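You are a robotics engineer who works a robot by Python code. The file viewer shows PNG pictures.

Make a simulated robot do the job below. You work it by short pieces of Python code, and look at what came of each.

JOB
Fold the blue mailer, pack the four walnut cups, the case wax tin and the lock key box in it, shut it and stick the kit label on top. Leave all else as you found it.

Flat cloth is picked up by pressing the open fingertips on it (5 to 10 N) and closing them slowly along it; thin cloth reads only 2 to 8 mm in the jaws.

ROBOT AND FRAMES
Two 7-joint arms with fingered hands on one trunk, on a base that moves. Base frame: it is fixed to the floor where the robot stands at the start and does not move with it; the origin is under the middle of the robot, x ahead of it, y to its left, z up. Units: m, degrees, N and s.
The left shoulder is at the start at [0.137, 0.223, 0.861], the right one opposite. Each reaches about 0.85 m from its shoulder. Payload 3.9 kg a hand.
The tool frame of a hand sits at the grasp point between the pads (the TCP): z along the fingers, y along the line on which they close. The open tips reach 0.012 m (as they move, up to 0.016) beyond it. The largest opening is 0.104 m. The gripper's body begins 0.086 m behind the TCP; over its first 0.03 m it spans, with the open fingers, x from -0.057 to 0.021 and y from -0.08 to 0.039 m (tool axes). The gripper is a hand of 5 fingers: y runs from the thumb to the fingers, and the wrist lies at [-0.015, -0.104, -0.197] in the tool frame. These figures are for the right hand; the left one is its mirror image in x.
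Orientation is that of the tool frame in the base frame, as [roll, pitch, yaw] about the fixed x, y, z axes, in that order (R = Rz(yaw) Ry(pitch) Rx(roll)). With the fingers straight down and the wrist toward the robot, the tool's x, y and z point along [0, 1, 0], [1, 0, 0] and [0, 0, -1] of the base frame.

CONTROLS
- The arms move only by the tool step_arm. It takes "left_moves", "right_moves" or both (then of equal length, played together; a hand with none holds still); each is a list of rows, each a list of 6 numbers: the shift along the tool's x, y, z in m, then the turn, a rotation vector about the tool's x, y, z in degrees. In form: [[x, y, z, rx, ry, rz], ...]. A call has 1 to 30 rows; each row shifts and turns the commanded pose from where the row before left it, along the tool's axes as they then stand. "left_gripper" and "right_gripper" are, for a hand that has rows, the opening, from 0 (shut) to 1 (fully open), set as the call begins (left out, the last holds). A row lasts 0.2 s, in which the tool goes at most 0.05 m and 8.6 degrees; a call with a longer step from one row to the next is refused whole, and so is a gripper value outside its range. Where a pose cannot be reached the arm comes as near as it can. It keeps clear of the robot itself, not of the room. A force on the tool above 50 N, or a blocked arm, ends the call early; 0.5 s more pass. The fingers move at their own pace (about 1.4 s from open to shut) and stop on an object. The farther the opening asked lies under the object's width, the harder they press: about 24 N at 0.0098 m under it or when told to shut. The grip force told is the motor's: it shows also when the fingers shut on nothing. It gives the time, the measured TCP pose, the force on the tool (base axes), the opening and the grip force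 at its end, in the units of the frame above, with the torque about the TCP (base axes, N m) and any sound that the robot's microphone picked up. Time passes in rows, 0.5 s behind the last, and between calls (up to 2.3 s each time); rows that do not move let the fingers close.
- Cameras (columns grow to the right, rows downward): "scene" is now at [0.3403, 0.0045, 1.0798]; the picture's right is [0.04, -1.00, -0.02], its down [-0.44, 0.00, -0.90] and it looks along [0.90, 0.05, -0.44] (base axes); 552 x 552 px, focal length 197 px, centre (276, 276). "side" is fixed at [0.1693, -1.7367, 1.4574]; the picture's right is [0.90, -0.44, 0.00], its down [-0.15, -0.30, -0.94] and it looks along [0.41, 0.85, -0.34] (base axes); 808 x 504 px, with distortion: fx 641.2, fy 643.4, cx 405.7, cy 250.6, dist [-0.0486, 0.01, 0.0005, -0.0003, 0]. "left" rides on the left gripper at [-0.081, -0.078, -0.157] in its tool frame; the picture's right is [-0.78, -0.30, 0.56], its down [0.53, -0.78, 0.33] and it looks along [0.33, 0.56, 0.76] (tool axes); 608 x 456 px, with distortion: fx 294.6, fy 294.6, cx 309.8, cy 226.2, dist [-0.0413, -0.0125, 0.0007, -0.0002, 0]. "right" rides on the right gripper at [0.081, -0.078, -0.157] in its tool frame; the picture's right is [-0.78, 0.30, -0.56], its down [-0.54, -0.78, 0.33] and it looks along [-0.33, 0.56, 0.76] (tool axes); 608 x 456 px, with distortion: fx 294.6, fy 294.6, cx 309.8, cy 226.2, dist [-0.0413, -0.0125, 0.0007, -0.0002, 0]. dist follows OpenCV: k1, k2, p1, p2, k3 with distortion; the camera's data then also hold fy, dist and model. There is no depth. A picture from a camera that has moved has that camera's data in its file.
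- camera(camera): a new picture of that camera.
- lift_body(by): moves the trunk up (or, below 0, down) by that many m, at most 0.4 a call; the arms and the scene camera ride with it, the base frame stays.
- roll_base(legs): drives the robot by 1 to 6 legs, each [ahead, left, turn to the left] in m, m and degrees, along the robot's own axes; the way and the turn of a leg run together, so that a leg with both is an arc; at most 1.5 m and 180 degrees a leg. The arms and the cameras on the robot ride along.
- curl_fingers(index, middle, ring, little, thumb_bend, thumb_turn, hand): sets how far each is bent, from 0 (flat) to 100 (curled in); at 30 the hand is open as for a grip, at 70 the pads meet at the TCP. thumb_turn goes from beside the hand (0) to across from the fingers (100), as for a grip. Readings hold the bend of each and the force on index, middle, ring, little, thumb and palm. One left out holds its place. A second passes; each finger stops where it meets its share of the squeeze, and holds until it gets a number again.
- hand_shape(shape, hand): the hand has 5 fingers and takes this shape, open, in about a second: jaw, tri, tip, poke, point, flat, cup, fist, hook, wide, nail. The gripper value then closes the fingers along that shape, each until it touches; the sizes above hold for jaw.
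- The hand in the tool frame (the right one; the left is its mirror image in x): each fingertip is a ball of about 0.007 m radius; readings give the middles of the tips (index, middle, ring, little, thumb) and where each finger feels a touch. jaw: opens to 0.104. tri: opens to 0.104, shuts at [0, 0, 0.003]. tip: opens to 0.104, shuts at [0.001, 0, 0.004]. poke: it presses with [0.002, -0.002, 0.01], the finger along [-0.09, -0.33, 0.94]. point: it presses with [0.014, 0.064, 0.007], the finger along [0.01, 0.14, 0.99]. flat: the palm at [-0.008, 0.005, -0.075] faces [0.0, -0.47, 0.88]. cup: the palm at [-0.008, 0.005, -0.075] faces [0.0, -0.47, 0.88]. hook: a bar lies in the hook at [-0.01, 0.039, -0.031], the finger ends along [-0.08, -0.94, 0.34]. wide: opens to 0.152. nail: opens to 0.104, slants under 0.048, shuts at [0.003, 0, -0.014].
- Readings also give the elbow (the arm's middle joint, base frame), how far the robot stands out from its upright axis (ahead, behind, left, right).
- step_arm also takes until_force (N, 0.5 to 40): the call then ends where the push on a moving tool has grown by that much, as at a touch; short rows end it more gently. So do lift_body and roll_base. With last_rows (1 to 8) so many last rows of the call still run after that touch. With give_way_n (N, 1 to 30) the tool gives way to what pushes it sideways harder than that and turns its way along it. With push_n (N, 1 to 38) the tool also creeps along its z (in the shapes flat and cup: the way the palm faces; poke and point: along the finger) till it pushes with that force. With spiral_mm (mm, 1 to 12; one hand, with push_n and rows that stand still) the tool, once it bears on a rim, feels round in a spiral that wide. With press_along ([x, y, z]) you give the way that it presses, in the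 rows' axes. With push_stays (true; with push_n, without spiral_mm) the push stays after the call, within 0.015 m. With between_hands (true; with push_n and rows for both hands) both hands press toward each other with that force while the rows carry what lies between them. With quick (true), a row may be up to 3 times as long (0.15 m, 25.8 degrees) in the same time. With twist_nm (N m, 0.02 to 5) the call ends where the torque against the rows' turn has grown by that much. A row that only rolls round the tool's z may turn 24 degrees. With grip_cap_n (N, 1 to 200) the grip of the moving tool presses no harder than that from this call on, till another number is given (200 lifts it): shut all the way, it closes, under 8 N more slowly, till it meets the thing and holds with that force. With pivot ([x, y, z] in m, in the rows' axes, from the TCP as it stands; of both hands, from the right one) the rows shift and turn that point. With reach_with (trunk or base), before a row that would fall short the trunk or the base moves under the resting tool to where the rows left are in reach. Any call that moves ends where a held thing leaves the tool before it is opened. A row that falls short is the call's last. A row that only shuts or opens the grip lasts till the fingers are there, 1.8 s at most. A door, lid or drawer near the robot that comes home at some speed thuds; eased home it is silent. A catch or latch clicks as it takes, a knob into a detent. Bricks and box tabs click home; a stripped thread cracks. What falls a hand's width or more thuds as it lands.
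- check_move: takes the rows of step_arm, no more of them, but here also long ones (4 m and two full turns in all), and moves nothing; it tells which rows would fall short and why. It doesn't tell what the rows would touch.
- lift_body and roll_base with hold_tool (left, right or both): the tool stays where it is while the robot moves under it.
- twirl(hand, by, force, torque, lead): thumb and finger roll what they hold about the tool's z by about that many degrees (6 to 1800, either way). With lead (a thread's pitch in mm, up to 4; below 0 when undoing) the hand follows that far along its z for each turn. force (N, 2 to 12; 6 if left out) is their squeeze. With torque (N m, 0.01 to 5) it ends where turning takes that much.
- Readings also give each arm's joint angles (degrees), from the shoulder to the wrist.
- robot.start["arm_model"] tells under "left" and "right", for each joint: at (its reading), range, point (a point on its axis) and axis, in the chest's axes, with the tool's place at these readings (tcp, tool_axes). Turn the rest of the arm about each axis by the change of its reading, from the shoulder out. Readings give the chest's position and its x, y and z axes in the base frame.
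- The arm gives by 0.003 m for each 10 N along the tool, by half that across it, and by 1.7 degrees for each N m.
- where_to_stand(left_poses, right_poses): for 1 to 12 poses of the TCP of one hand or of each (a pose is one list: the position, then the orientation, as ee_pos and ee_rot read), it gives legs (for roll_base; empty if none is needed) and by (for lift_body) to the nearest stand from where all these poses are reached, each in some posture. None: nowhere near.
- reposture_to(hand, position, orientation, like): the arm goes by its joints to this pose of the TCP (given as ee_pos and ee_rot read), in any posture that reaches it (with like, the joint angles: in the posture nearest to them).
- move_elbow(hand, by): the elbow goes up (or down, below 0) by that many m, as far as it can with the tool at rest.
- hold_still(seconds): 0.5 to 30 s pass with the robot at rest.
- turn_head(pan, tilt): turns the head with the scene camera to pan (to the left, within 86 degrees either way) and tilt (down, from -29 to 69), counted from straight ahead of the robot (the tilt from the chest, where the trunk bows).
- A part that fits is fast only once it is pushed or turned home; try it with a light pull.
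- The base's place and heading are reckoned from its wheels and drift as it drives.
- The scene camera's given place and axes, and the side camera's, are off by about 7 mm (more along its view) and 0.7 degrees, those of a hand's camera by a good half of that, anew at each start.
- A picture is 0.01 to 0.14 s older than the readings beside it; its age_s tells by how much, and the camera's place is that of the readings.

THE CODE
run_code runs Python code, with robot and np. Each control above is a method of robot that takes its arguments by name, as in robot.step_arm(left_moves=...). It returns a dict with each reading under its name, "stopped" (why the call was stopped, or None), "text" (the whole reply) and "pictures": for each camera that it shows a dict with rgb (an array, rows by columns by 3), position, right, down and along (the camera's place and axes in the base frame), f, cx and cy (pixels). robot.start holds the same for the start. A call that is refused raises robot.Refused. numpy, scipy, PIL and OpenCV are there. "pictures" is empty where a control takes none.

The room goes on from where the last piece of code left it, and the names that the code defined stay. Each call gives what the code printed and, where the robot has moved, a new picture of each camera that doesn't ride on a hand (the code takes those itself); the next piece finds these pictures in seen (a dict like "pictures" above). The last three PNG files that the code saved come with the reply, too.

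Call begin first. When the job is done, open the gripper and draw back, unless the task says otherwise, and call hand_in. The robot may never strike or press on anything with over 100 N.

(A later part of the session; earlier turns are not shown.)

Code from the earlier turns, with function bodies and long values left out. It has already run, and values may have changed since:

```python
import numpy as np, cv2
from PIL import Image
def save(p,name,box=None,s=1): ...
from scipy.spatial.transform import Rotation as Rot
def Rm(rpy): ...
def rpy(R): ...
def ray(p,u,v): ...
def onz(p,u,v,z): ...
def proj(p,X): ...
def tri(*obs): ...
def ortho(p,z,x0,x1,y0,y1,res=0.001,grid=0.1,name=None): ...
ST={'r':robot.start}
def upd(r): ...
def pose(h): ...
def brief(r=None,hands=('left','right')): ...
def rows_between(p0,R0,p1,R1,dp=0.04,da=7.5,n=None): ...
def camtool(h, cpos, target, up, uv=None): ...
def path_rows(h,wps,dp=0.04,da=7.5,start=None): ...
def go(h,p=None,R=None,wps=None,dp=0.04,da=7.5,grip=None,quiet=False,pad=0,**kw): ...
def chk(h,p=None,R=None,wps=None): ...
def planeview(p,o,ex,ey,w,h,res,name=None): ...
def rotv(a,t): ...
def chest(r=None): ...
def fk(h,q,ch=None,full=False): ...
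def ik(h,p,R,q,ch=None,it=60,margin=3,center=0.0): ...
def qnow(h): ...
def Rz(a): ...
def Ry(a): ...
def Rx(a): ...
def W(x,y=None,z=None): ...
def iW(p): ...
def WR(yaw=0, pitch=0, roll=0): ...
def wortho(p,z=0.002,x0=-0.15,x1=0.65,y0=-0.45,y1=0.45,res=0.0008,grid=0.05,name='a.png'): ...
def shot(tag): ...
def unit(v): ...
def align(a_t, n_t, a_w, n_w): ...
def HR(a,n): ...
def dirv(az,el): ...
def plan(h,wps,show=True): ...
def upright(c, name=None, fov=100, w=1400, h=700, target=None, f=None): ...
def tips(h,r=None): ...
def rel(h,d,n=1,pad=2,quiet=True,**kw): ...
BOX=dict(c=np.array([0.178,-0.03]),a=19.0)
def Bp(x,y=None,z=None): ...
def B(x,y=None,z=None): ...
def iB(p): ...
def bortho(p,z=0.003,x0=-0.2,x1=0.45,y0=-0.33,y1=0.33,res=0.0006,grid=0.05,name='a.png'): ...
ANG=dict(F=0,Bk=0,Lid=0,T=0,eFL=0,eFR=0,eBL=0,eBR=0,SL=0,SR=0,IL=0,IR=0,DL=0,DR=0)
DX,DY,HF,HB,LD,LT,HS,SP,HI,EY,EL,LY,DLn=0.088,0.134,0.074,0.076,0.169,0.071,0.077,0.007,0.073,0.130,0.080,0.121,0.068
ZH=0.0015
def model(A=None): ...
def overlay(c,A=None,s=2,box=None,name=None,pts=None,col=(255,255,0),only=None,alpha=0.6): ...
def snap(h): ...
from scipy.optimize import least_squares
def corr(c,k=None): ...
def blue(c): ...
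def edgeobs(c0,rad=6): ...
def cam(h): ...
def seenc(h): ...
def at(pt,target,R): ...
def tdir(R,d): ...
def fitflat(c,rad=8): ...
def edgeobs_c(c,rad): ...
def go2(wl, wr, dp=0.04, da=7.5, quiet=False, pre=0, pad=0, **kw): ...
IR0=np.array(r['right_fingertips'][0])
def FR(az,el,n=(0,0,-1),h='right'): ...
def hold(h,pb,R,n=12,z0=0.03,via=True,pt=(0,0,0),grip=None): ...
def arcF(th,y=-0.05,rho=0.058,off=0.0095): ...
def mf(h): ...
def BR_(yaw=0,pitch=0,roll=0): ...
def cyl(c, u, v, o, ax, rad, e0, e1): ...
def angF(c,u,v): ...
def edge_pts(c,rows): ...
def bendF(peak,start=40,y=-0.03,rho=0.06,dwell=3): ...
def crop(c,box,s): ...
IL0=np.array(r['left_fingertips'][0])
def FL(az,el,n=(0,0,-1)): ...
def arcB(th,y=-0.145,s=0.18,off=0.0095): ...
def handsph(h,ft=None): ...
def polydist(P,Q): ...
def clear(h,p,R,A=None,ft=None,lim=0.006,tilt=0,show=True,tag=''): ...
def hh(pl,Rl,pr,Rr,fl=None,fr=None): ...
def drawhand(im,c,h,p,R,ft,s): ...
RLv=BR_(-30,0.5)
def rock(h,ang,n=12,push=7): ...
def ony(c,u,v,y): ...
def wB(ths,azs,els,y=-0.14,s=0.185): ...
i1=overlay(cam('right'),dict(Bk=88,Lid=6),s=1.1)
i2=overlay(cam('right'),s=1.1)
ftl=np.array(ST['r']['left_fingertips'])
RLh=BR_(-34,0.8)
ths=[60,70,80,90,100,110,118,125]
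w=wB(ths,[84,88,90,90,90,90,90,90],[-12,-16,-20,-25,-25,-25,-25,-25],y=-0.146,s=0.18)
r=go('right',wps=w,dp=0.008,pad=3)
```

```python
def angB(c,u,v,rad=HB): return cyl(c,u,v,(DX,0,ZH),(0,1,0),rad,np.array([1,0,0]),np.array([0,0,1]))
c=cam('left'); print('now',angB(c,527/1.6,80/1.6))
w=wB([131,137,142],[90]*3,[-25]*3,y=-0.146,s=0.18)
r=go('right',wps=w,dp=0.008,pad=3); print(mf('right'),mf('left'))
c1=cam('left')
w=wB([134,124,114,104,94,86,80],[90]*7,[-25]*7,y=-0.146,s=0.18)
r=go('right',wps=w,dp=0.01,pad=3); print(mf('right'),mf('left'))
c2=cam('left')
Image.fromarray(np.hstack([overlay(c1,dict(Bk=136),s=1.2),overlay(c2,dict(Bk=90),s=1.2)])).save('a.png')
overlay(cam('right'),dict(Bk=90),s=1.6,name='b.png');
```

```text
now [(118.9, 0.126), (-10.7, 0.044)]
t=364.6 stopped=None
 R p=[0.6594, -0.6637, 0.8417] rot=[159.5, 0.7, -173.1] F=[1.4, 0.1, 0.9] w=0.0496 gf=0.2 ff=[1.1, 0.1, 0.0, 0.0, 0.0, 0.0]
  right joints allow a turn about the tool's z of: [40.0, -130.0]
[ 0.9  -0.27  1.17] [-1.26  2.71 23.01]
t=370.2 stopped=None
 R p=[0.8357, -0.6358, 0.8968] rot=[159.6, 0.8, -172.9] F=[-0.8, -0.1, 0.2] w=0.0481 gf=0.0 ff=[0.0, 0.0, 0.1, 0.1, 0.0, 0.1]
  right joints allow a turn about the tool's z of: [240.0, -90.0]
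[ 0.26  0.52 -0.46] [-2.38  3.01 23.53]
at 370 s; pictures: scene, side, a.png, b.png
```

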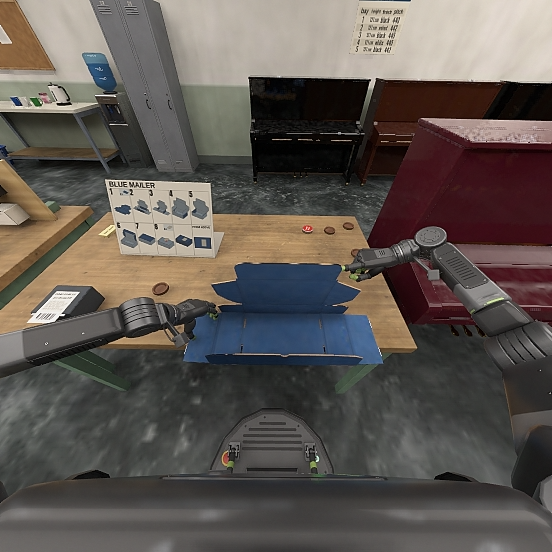

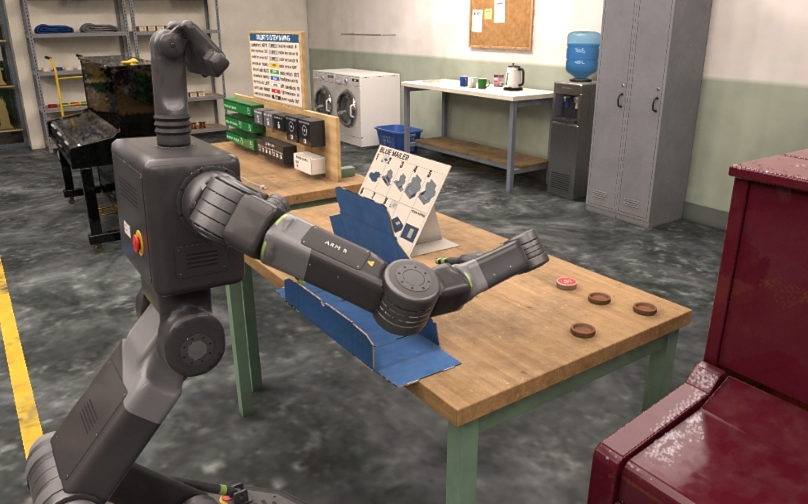

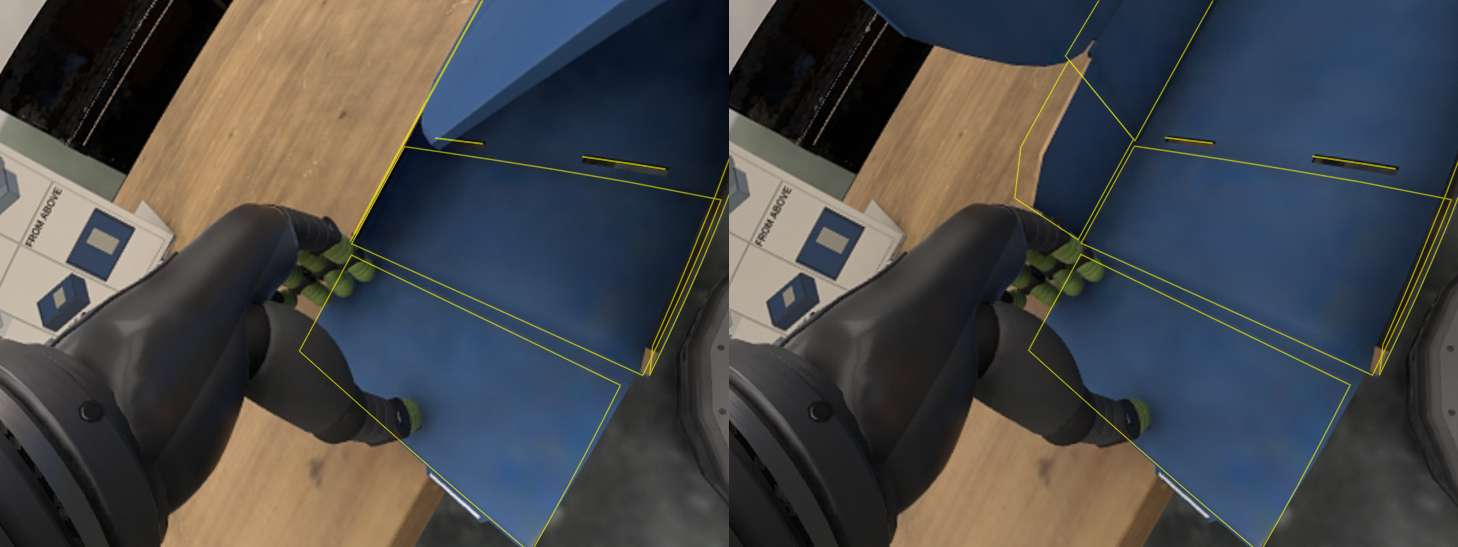

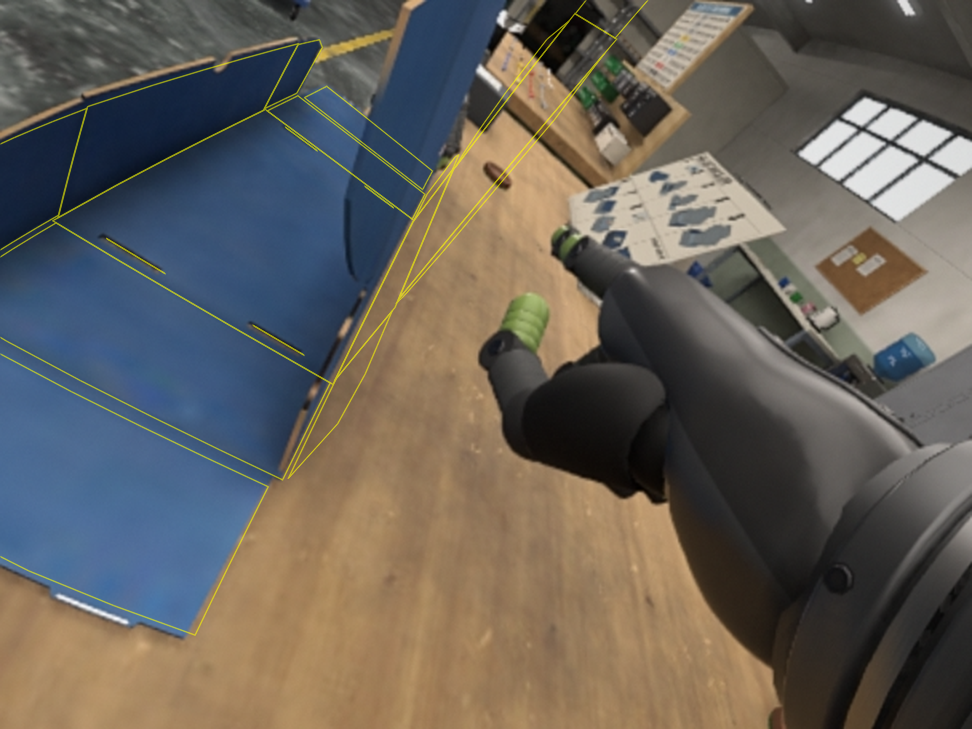

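```python
print('rest',angB(c2,(1092-729)/1.2,44/1.2))
def wBf(ths,y=-0.14,s=0.2,az=80,el=-25): 
    R=FR(az,el); return [(at(IR0,arcB(t,y,s,-0.0095),R),R) for t in ths]
R=FR(90,-25)
w=[(at(IR0,arcB(80,-0.225,0.19),R),R)]+wBf([115],y=-0.225)+wBf([115,105],y=-0.135)
for p_,R_ in w: clear('right',p_,R_,dict(Bk=100,Lid=3),lim=0.008)
go('right',wps=w,dp=0.025,quiet=True)
def pushback(to):
    r=go('right',wps=wBf(np.linspace(100,to,5),y=-0.135),dp=0.008,pad=3,quiet=True); print(mf('right'),r['right_finger forces'])
    c1=cam('left')
    go('right',wps=wBf([95,108],y=-0.135),dp=0.012,pad=3,quiet=True); c2=cam('left')
    Image.fromarray(np.hstack([overlay(c1,dict(Bk=to),s=1.2),overlay(c2,dict(Bk=90),s=1.2)])).save('a.png')
    overlay(cam('right'),dict(Bk=90),s=1.6,name='b.png'); return c1,c2
c1,c2=pushback(76)
```

```text
rest [(101.8, 0.123), (18.0, 0.064)]
 []
 []
 []
 ['DR-indextip 7', 'DR-index 3']
[ 0.07 -0.17  0.15] [0.3, 0.0, 0.0, 0.0, 0.1, 0.0]
at 381 s; pictures: scene, side, a.png, b.png
```

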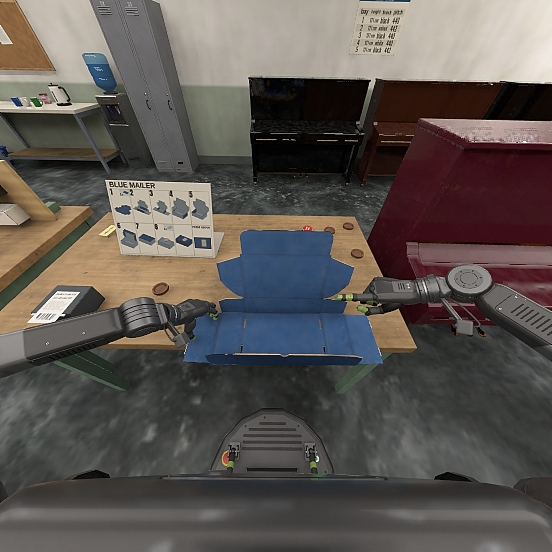

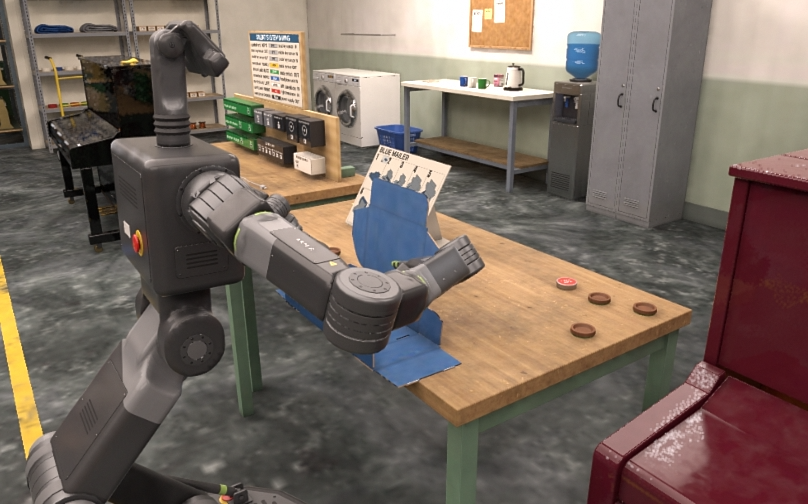

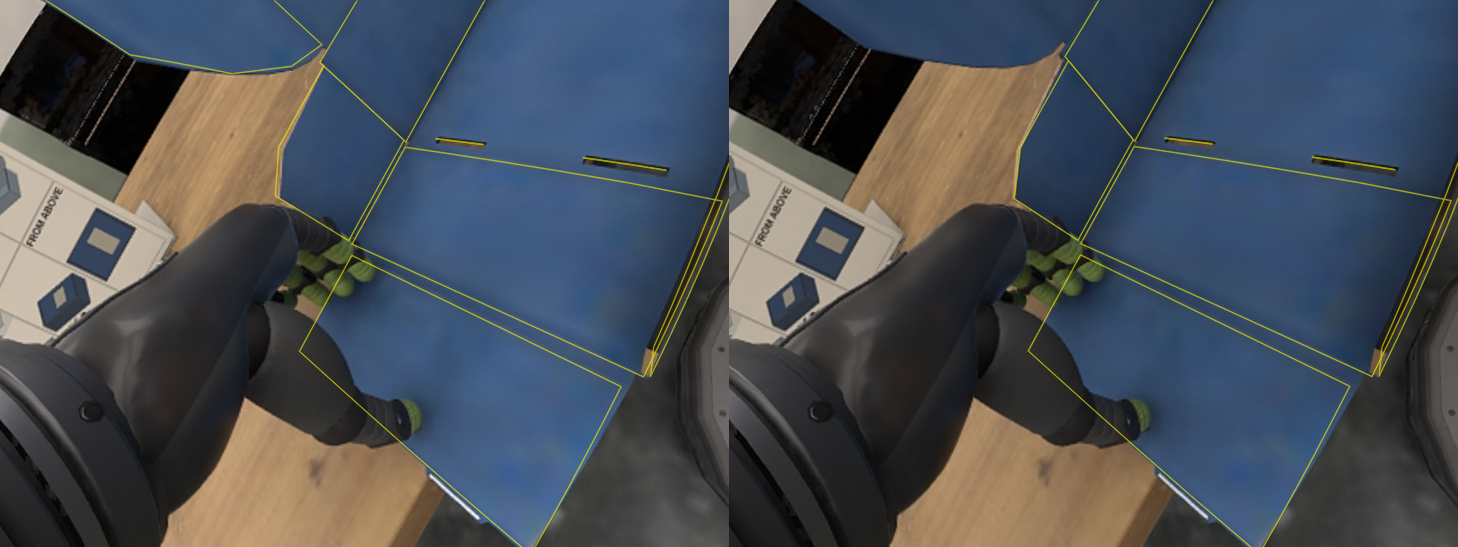

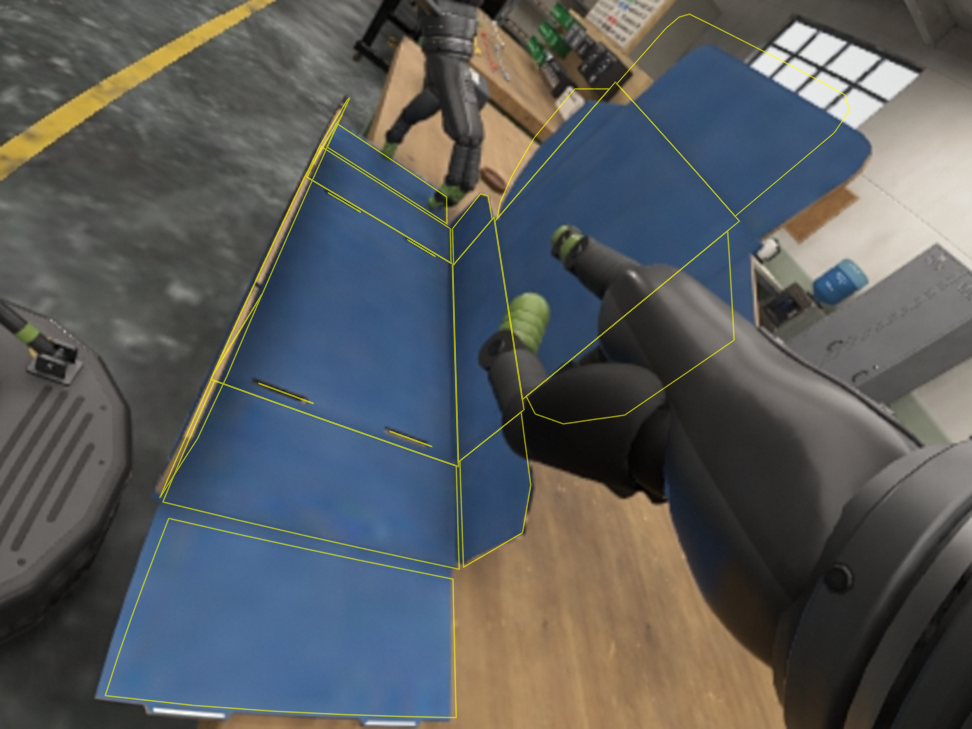

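```python
ANG.update(Bk=89,Lid=-6,DR=3,F=92)
def arcE(k,ph,rho=0.062,z=0.04,off=0.0095):
    sx=-1 if k[1]=='F' else 1; sy=1 if k[2]=='L' else -1; t=np.radians(ph)
    v=np.array([-sx*np.sin(t),sy*np.cos(t),0]); n=np.array([sx*np.cos(t),sy*np.sin(t),0])
    return Bp(np.array([sx*DX,sy*EY,z])+rho*v+off*n)
def earpath(k,phs,azf,elf,**kw):
    h='left' if k[2]=='L' else 'right'; sg=-1 if h=='left' else 1; out=[]
    for ph in phs:
        R=FR(sg*np.interp(ph,*azf)+BOX['a'],np.interp(ph,*elf),h=h); out.append((at(IL0 if h=='left' else IR0,arcE(k,ph,**kw),R),R))
    return out
AZB=([0,45,90,140],[100,95,80,65]); ELB=([0,45,90,140],[-32,-35,-38,-42])
AZF=([0,45,90,140],[40,55,80,100]); ELF=([0,45,90,140],[-40,-42,-45,-50])
phs=[-10,0,20,45,70,90,115,140]
w=earpath('eBR',phs,AZB,ELB); plan('right',w[::3])
for (p_,R_),ph in zip(w,phs): clear('right',p_,R_,dict(eBR=max(ph,0)),tag=ph,lim=0.008)
w=earpath('eFR',phs,AZF,ELF); plan('right',w[::3])
for (p_,R_),ph in zip(w,phs): clear('right',p_,R_,dict(eFR=max(ph,0),eBR=90),tag=ph,lim=0.008)
```

```text
q [  59.   35.  -53.   35.  110.  -92. -110.] err 0.000 elbow [-0.091 -0.401  0.239] wrist [ 0.197 -0.448  0.159]
 q [ 44.  52. -50.  70. 113. -78. -94.] err 0.000 elbow [-0.175 -0.474  0.233] wrist [ 0.119 -0.437  0.171]
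 q [ 34.  65. -54. 106.  95. -46. -51.] err 0.000 elbow [-0.238 -0.517  0.26 ] wrist [ 0.009 -0.356  0.191]
-10 []
0 ['eBR-indextip -0', 'eBR-index 2']
20 ['eBR-indextip 0', 'eBR-index 5']
45 ['eBR-indextip 0']
70 ['eBR-indextip 0']
90 ['eBR-indextip 1']
115 ['eBR-indextip 1']
140 ['eBR-indextip 1']
 q [-26. 104. -42. 139. 128.  26. -70.] err 0.000 elbow [-0.281 -0.547  0.436] wrist [-0.234 -0.375  0.191]
 q [-42. 107.  -9. 126. 141.   2. -79.] err 0.000 elbow [-0.249 -0.541  0.436] wrist [-0.128 -0.396  0.198]
 q [-62. 128.  23. 112. 142. -22. -85.] err 0.021 elbow [-0.132 -0.479  0.457] wrist [ 0.009 -0.334  0.231]
-10 []
0 ['eFR-indextip 2']
20 ['eFR-indextip 2']
45 ['eFR-indextip 2']
70 ['eFR-indextip 1']
90 ['eFR-indextip 1']
115 ['eFR-indextip 0', 'eFR-index 8']
140 ['eFR-indextip -0', 'eFR-index 6']
at 381 s; pictures: none, as the robot has not moved
```

```python
def safe(h,wps,A=None,lim=0.004,ignore=(),ft=None):
    p,R=pose(h); bad=[]
    for j,w_ in enumerate(wps):
        p1=w_[0] if w_[0] is not None else p; R1=w_[1] if w_[1] is not None else R; n=max(1,int(np.linalg.norm(p1-p)/0.01)+int(np.degrees(Rot.from_matrix(R.T@R1).magnitude())/5)); rv=Rot.from_matrix(R.T@R1).as_rotvec()
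        for i in range(1,n+1):
            o=[x for x in clear(h,p+(p1-p)*i/n,R@Rot.from_rotvec(rv*i/n).as_matrix(),A,ft=ft,lim=lim,show=False) if not x.startswith(tuple(ignore))] 
            if o: bad.append((j,round(i/n,2),o))
        p,R=p1,R1
    if bad: print('CLOSE',bad[:6],len(bad))
    return not bad
w0=earpath('eBR',[-12],AZB,ELB)[0]; R=w0[1]
app=[(at(IR0,Bp(0.04,-0.26,0.16),FR(85,-28)),FR(85,-28)),(at(IR0,Bp(0.112,-0.25,0.05),R),R),w0]
if safe('right',app):
    go('right',wps=app,dp=0.025)
    r=go('right',wps=earpath('eBR',np.arange(0,139,11.5),AZB,ELB),dp=0.012,pad=3); print(mf('right'),mf('left'),qnow('right'))
    c1=cam('left'); s1=cam('scene')
    r=go('right',wps=earpath('eBR',np.arange(126,55,-11.5),AZB,ELB),dp=0.015,pad=2,quiet=True)
    s2=cam('scene')
    Image.fromarray(np.hstack([overlay(s1,dict(eBR=138),s=6,box=(270,260,390,380)),overlay(s2,dict(eBR=90),s=6,box=(270,260,390,380))])).save('a.png')
    overlay(cam('right'),dict(eBR=90),s=1.6,name='b.png')
```

```text
t=383.9 stopped=None
 R p=[0.8467, -0.7437, 0.7867] rot=[166.2, 1.0, -163.1] F=[0.4, -0.2, -0.4] w=0.0488 gf=0.0 ff=[0.0, 0.1, 0.0, 0.1, 0.1, 0.1]
  right hand out of reach, approached as far as the arm can: row 12 (row 12: the arm is stretched; short by 0.006 m and 1.0 degrees) | right joints allow a turn about the tool's z of: [260.0, 0.0]
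t=391.4 stopped=None
 R p=[0.7006, -0.6133, 0.786] rot=[176.5, 1.1, 163.3] F=[1.0, -1.2, 0.6] w=0.0528 gf=0.1 ff=[0.0, 0.1, 0.0, 0.0, 1.1, 0.1]
  right joints allow a turn about the tool's z of: [120.0, -180.0]
[ 0.79 -1.36  0.42] [-1.2   0.26 24.42] [ 35.1  64.1 -56.1 111.9  81.  -43.3 -31.5]
at 394 s; pictures: scene, side, a.png, b.png
```

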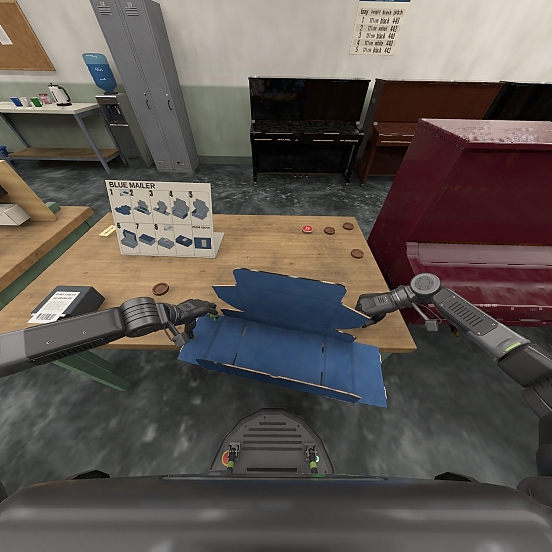

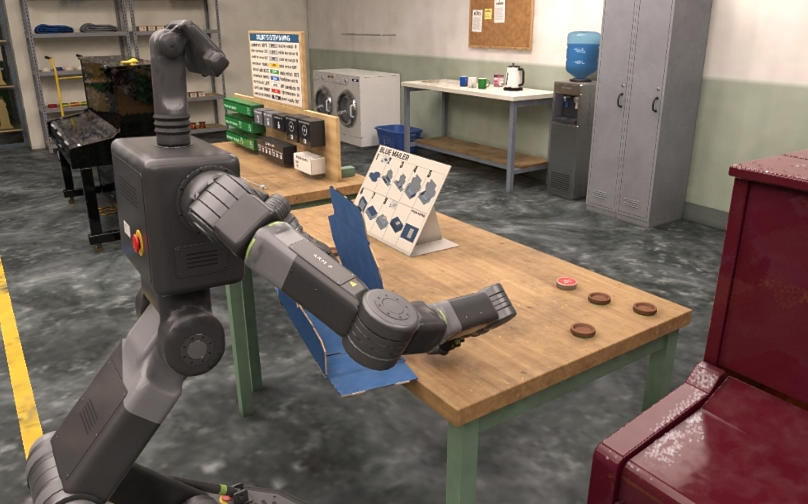

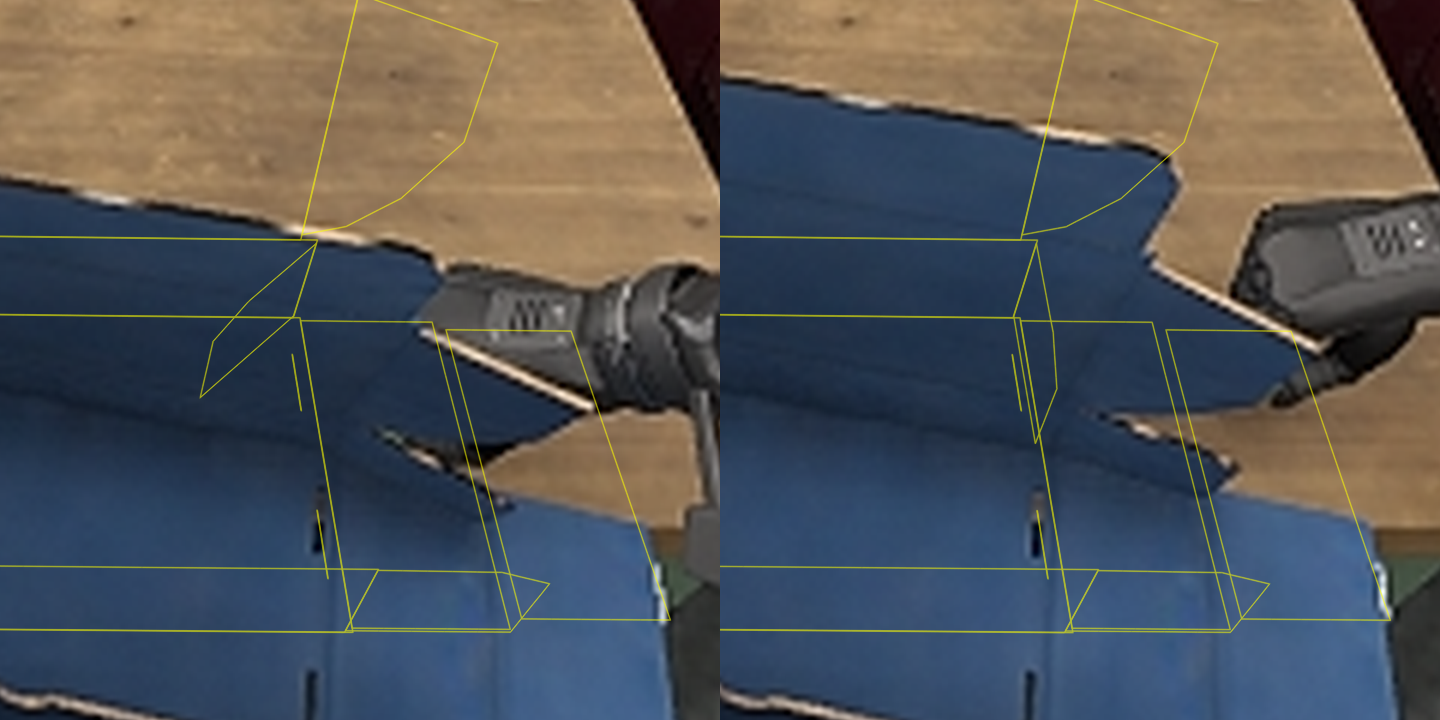

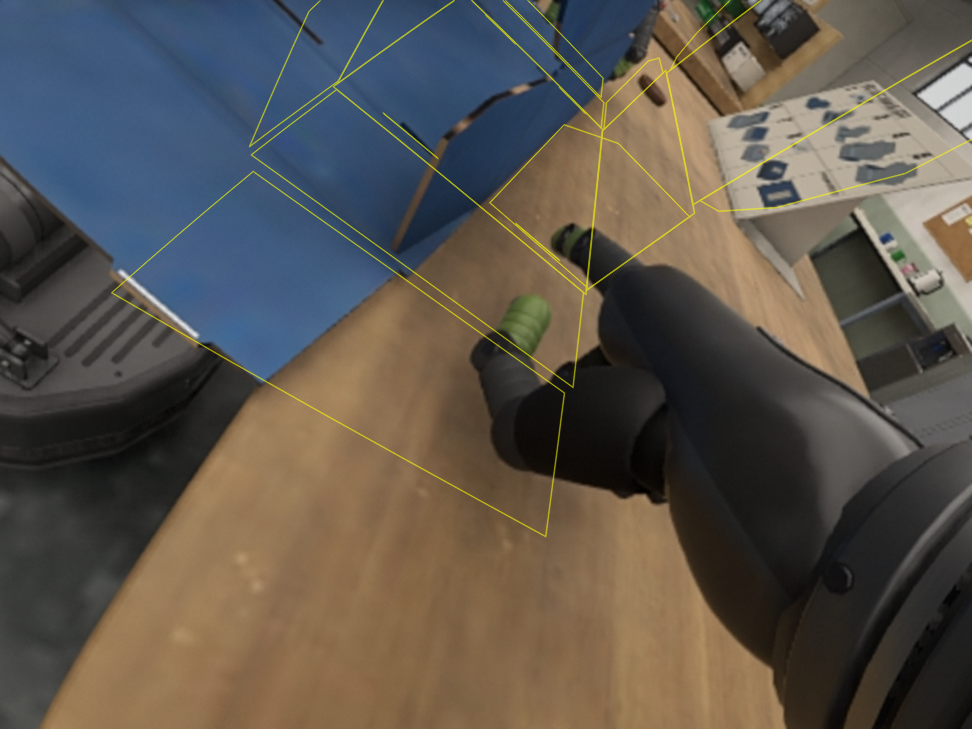

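```python
def fitpts(obs,free=(),pose_=True,prior=None):
    # obs: (camera picture,u,v,panel,vertex index)
    keys=list(free); x0=np.r_[BOX['c'],BOX['a'],[ANG[k] for k in keys]]
    def f(x):
        M=model(dict(zip(keys,x[3:]))); out=[]
        for c,u,v,k,i in obs: out+=list(proj(c,W(np.r_[x[:2],0]+M[k][i]@Rz(x[2]).T))[0]-[u,v])
        return np.r_[out,(x[:3]-x0[:3])*(np.array([1,1,0.003]) if pose_ else np.array([1e4,1e4,100])),(x[3:]-x0[3:])*0.005]
    so=least_squares(f,x0,x_scale=np.r_[.003,.003,1,[3]*len(keys)]); x=so.x; BOX.update(c=x[:2],a=float(x[2])); ANG.update({k:round(float(v),1) for k,v in zip(keys,x[3:])})
    print(BOX,{k:ANG[k] for k in keys},'res',so.fun[:2*len(obs)].round(1))
s=cam('scene')
fitpts([(s,379,346.5,'IR',2),(s,387,406,'IR',1),(s,177.5,357.5,'IL',1)])
brief(); ANG.update(eBR=20,Bk=97)
overlay(s,s=4.5,box=(160,240,420,420),name='a.png'); overlay(cam('left'),s=1.6,name='b.png'); overlay(cam('right'),s=1.6,name='c.png');
```

```text
{'c': array([-0.0244, -0.0275]), 'a': -11.331008248359902} {} res [-1.  -0.4 -0.3  0.6  1.3  0.4]
t=394.0 stopped=None
 L p=[0.6494, -0.1801, 0.7945] rot=[179.5, 0.1, 64.5] F=[-1.9, 0.4, 24.1] w=0.0718 gf=0.7 ff=[9.8, 0.9, 0.0, 0.1, 13.4, 0.1]
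 R p=[0.7551, -0.6847, 0.7766] rot=[170.4, 1.1, -171.6] F=[0.7, -0.1, 0.7] w=0.0523 gf=0.0 ff=[0.1, 0.0, 0.0, 0.1, 0.0, 0.0]
  right joints allow a turn about the tool's z of: [50.0, -110.0]
at 394 s; pictures: a.png, b.png, c.png
```

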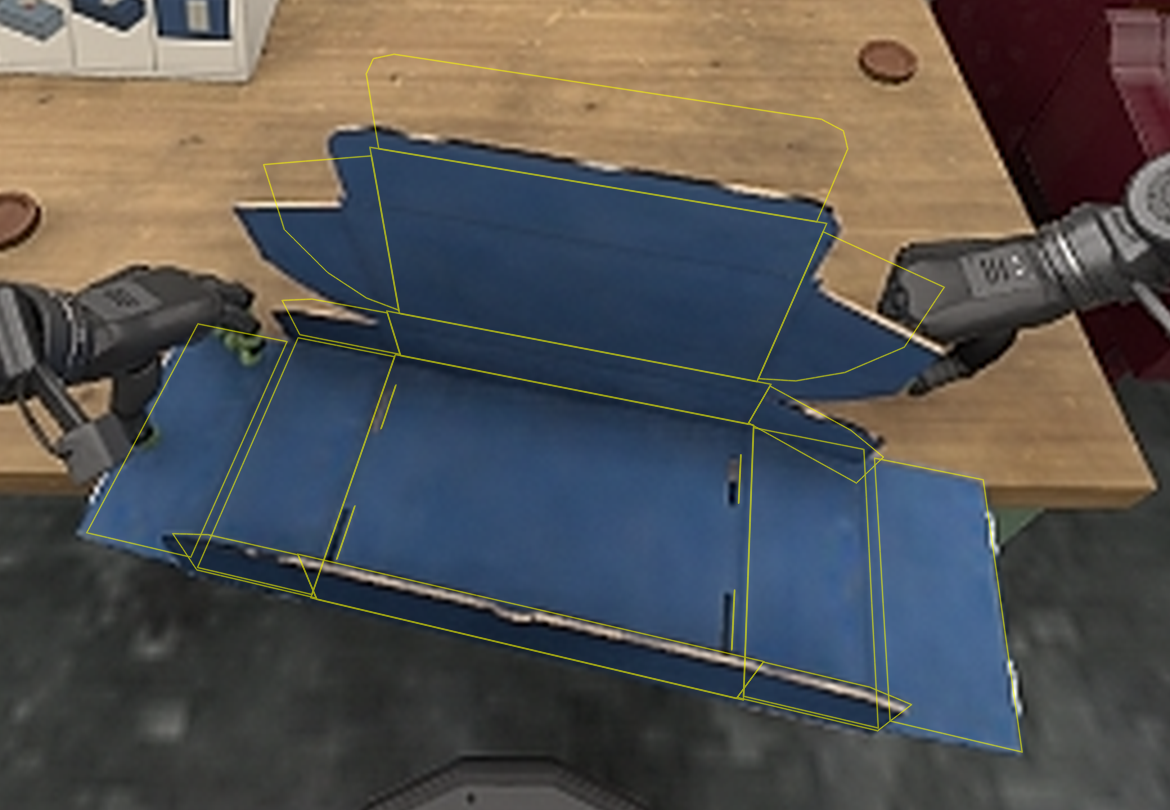

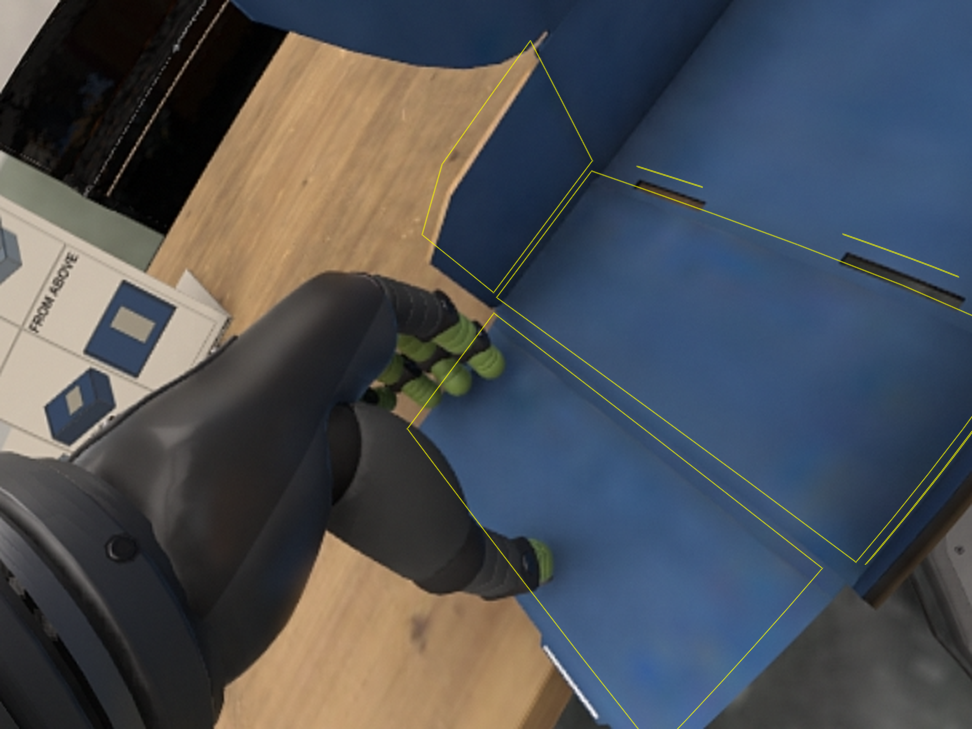

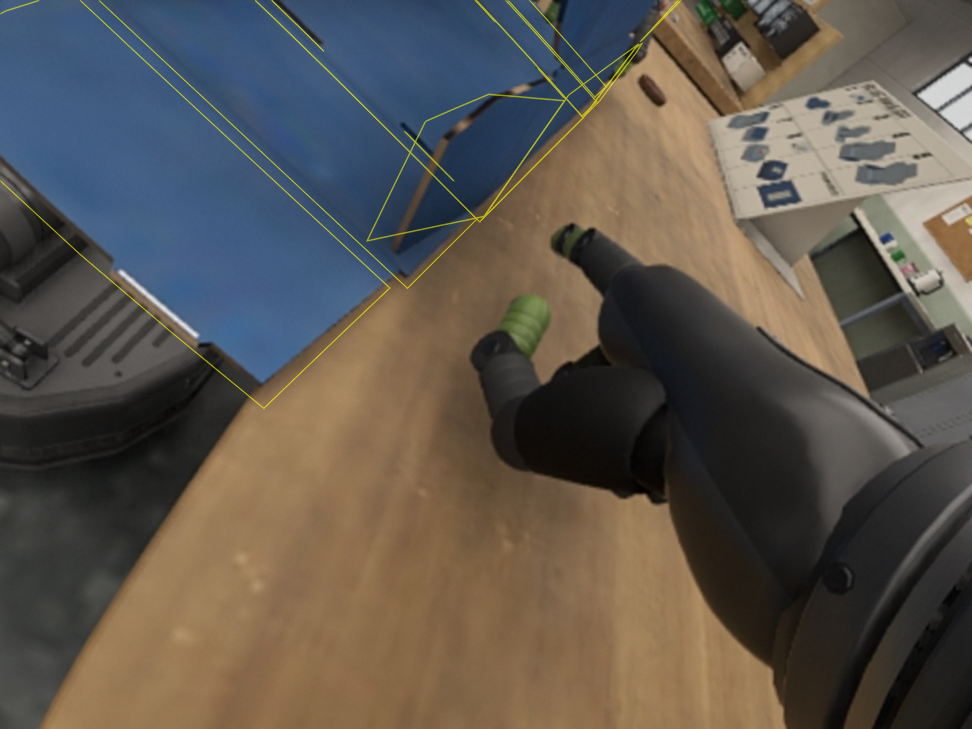

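```python
BOX['c']=BOX['c']+[-0.001,0.006]; ANG.update(Bk=103,Lid=0,eBR=10)
R=FR(72,-25)
t0=tips('right')[0]; print(iB(W(t0)))
w=[(at(IR0,Bp(0.12,-0.26,0.05),R),R),(at(IR0,Bp(0.04,-0.255,0.05),R),R),(at(IR0,Bp(0.052,-0.165,0.042),R),R)]
plan('right',w); chk('right',wps=w); print(safe('right',w))
```

```text
[ 0.1276 -0.1584  0.0362]
 q [  15.   72.  -37.   81.  141.  -58. -103.] err 0.000 elbow [-0.288 -0.536  0.275] wrist [-0.018 -0.543  0.139]
 q [  -7.   85.  -33.   97.  159.  -46. -119.] err 0.000 elbow [-0.318 -0.554  0.342] wrist [-0.095 -0.523  0.139]
 q [  6.  74. -39. 104. 136. -37. -96.] err 0.000 elbow [-0.307 -0.54   0.283] wrist [-0.066 -0.437  0.131]
every row is in reach
right fingertips at the last pose, as now bent (base frame): [[0.653, -0.601, 0.822], [0.654, -0.711, 0.818], [0.668, -0.719, 0.821], [0.68, -0.722, 0.826], [0.63, -0.664, 0.813]]
CLOSE [(2, 0.89, ['eBR-index 4']), (2, 1.0, ['eBR-index 2'])] 2
False
at 394 s; pictures: scene, side
```

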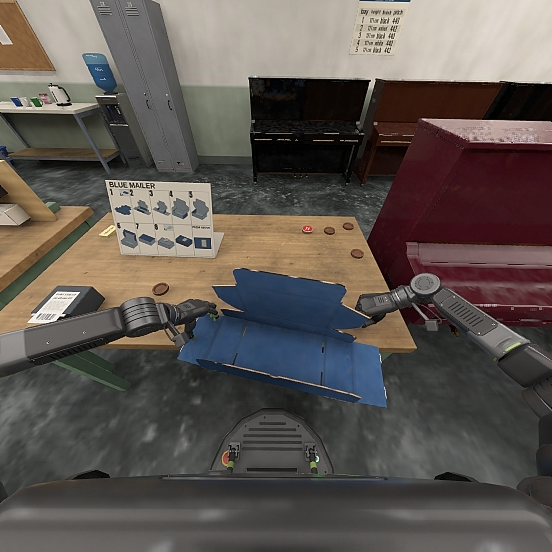

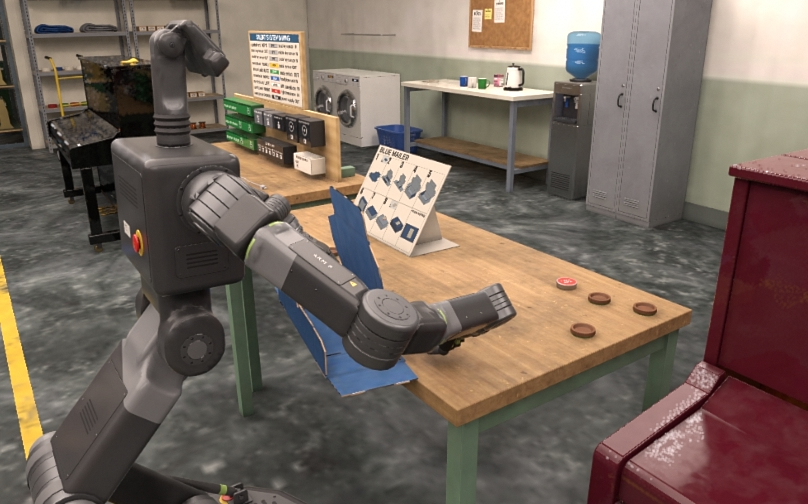

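```python
r=upd(robot.move_elbow(hand='right',by=-0.05)); print(qnow('right'),iW(r['right_elbow']))
R=FR(62,-27)
w=[(at(IR0,Bp(0.12,-0.26,0.05),R),R),(at(IR0,Bp(0.04,-0.255,0.05),R),R),(at(IR0,Bp(0.052,-0.16,0.04),R),R)]
if safe('right',w):
    go('right',wps=w,dp=0.025); print(qnow('right'))
    r=upd(robot.step_arm(left_moves=[[0.0]*6]*6,push_n=9,push_stays=True)); brief(r,('left',))
    r=rel('right',(0.05,0.005,0),n=12,pad=3); print(mf('right'),r['right_finger forces'],mf('left'))
    s=cam('scene'); overlay(s,s=4.5,box=(160,220,420,420),name='a.png')
```

```text
[ 29.9  49.2 -29.3  79.9 100.4 -80.1 -84.5] [-0.2067 -0.4692  0.1969]
t=398.0 stopped=None
 R p=[0.6365, -0.6792, 0.7652] rot=[161.9, 0.7, 159.1] F=[-0.9, -0.3, -0.2] w=0.0523 gf=0.0 ff=[0.0, 0.1, 0.1, 0.0, 0.0, 0.1]
  right joints allow a turn about the tool's z of: [20.0, -170.0]
[-22.1  64.9  -6.5 113.6 108.2 -34.8 -70.9]
t=399.8 stopped=None
 L p=[0.6474, -0.1772, 0.7953] rot=[179.8, 0.0, 64.7] F=[-0.7, 1.0, 8.0] w=0.0707 gf=0.4 ff=[2.2, 1.1, 0.0, 0.0, 5.1, 0.1]
  left joints allow a turn about the tool's z of: [200.0, -130.0]
[-0.35 -0.17 -0.19] [0.1, 0.0, 0.0, 0.0, 0.1, 0.0] [0.78 0.58 8.52]
at 404 s; pictures: scene, side, a.png
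```

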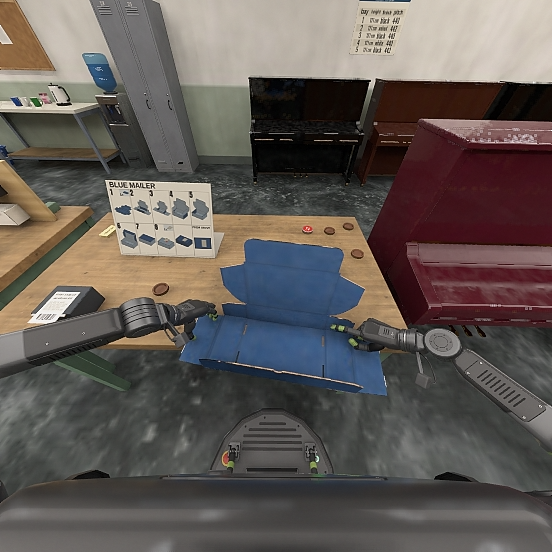

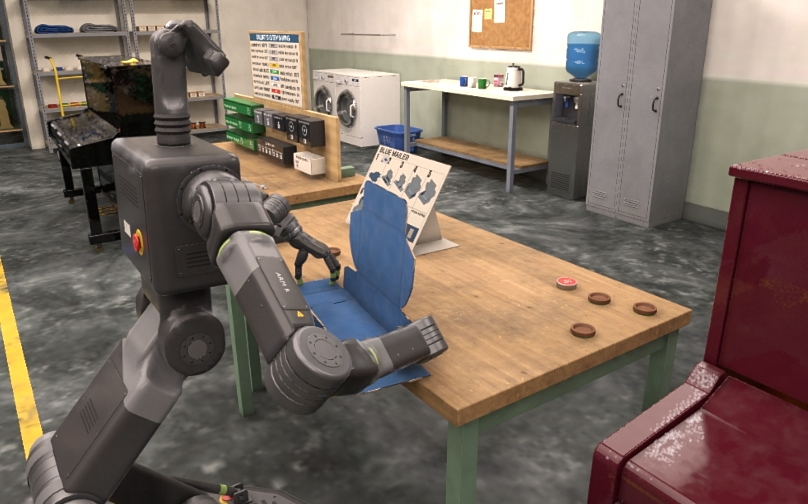

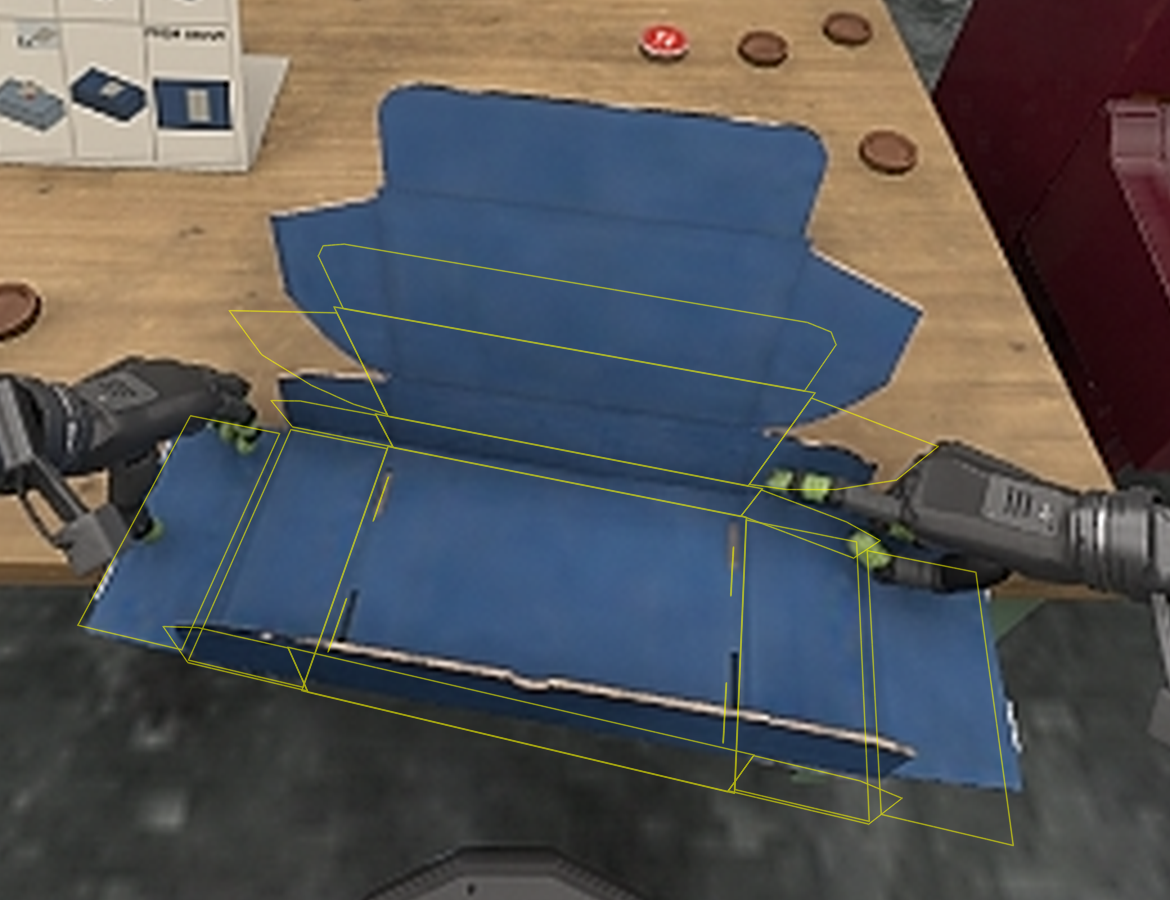

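```python
t0=tips('right')[0]; R=FR(68,-27)
r=go('right',at(IR0,t0+[0.056,0.006,0],R),R,dp=0.004,pad=3); print(mf('right'),r['right_finger forces'],mf('left'))
rel('right',(-0.015,0,0),n=2,pad=2)
s=cam('scene'); BOX.update(c=np.array([0.024,-0.032]),a=0); ANG.update(Bk=88,Lid=-4,eBR=3)
overlay(s,s=4.5,box=(160,220,420,420),name='a.png'); overlay(cam('left'),s=1.6,name='b.png'); overlay(cam('right'),s=1.6,name='c.png');
```

```text
t=408.4 stopped=None
 R p=[0.747, -0.6523, 0.7636] rot=[161.2, 1.1, 165.3] F=[-0.8, 0.1, -0.1] w=0.0530 gf=0.1 ff=[0.5, 0.0, 0.1, 0.0, 0.0, 0.0]
  right joints allow a turn about the tool's z of: [30.0, -140.0]
[-0.57  0.66  0.3 ] [0.5, 0.0, 0.1, 0.0, 0.0, 0.0] [ 0.4  -1.15  8.65]
at 410 s; pictures: scene, side, a.png, b.png, c.png
```

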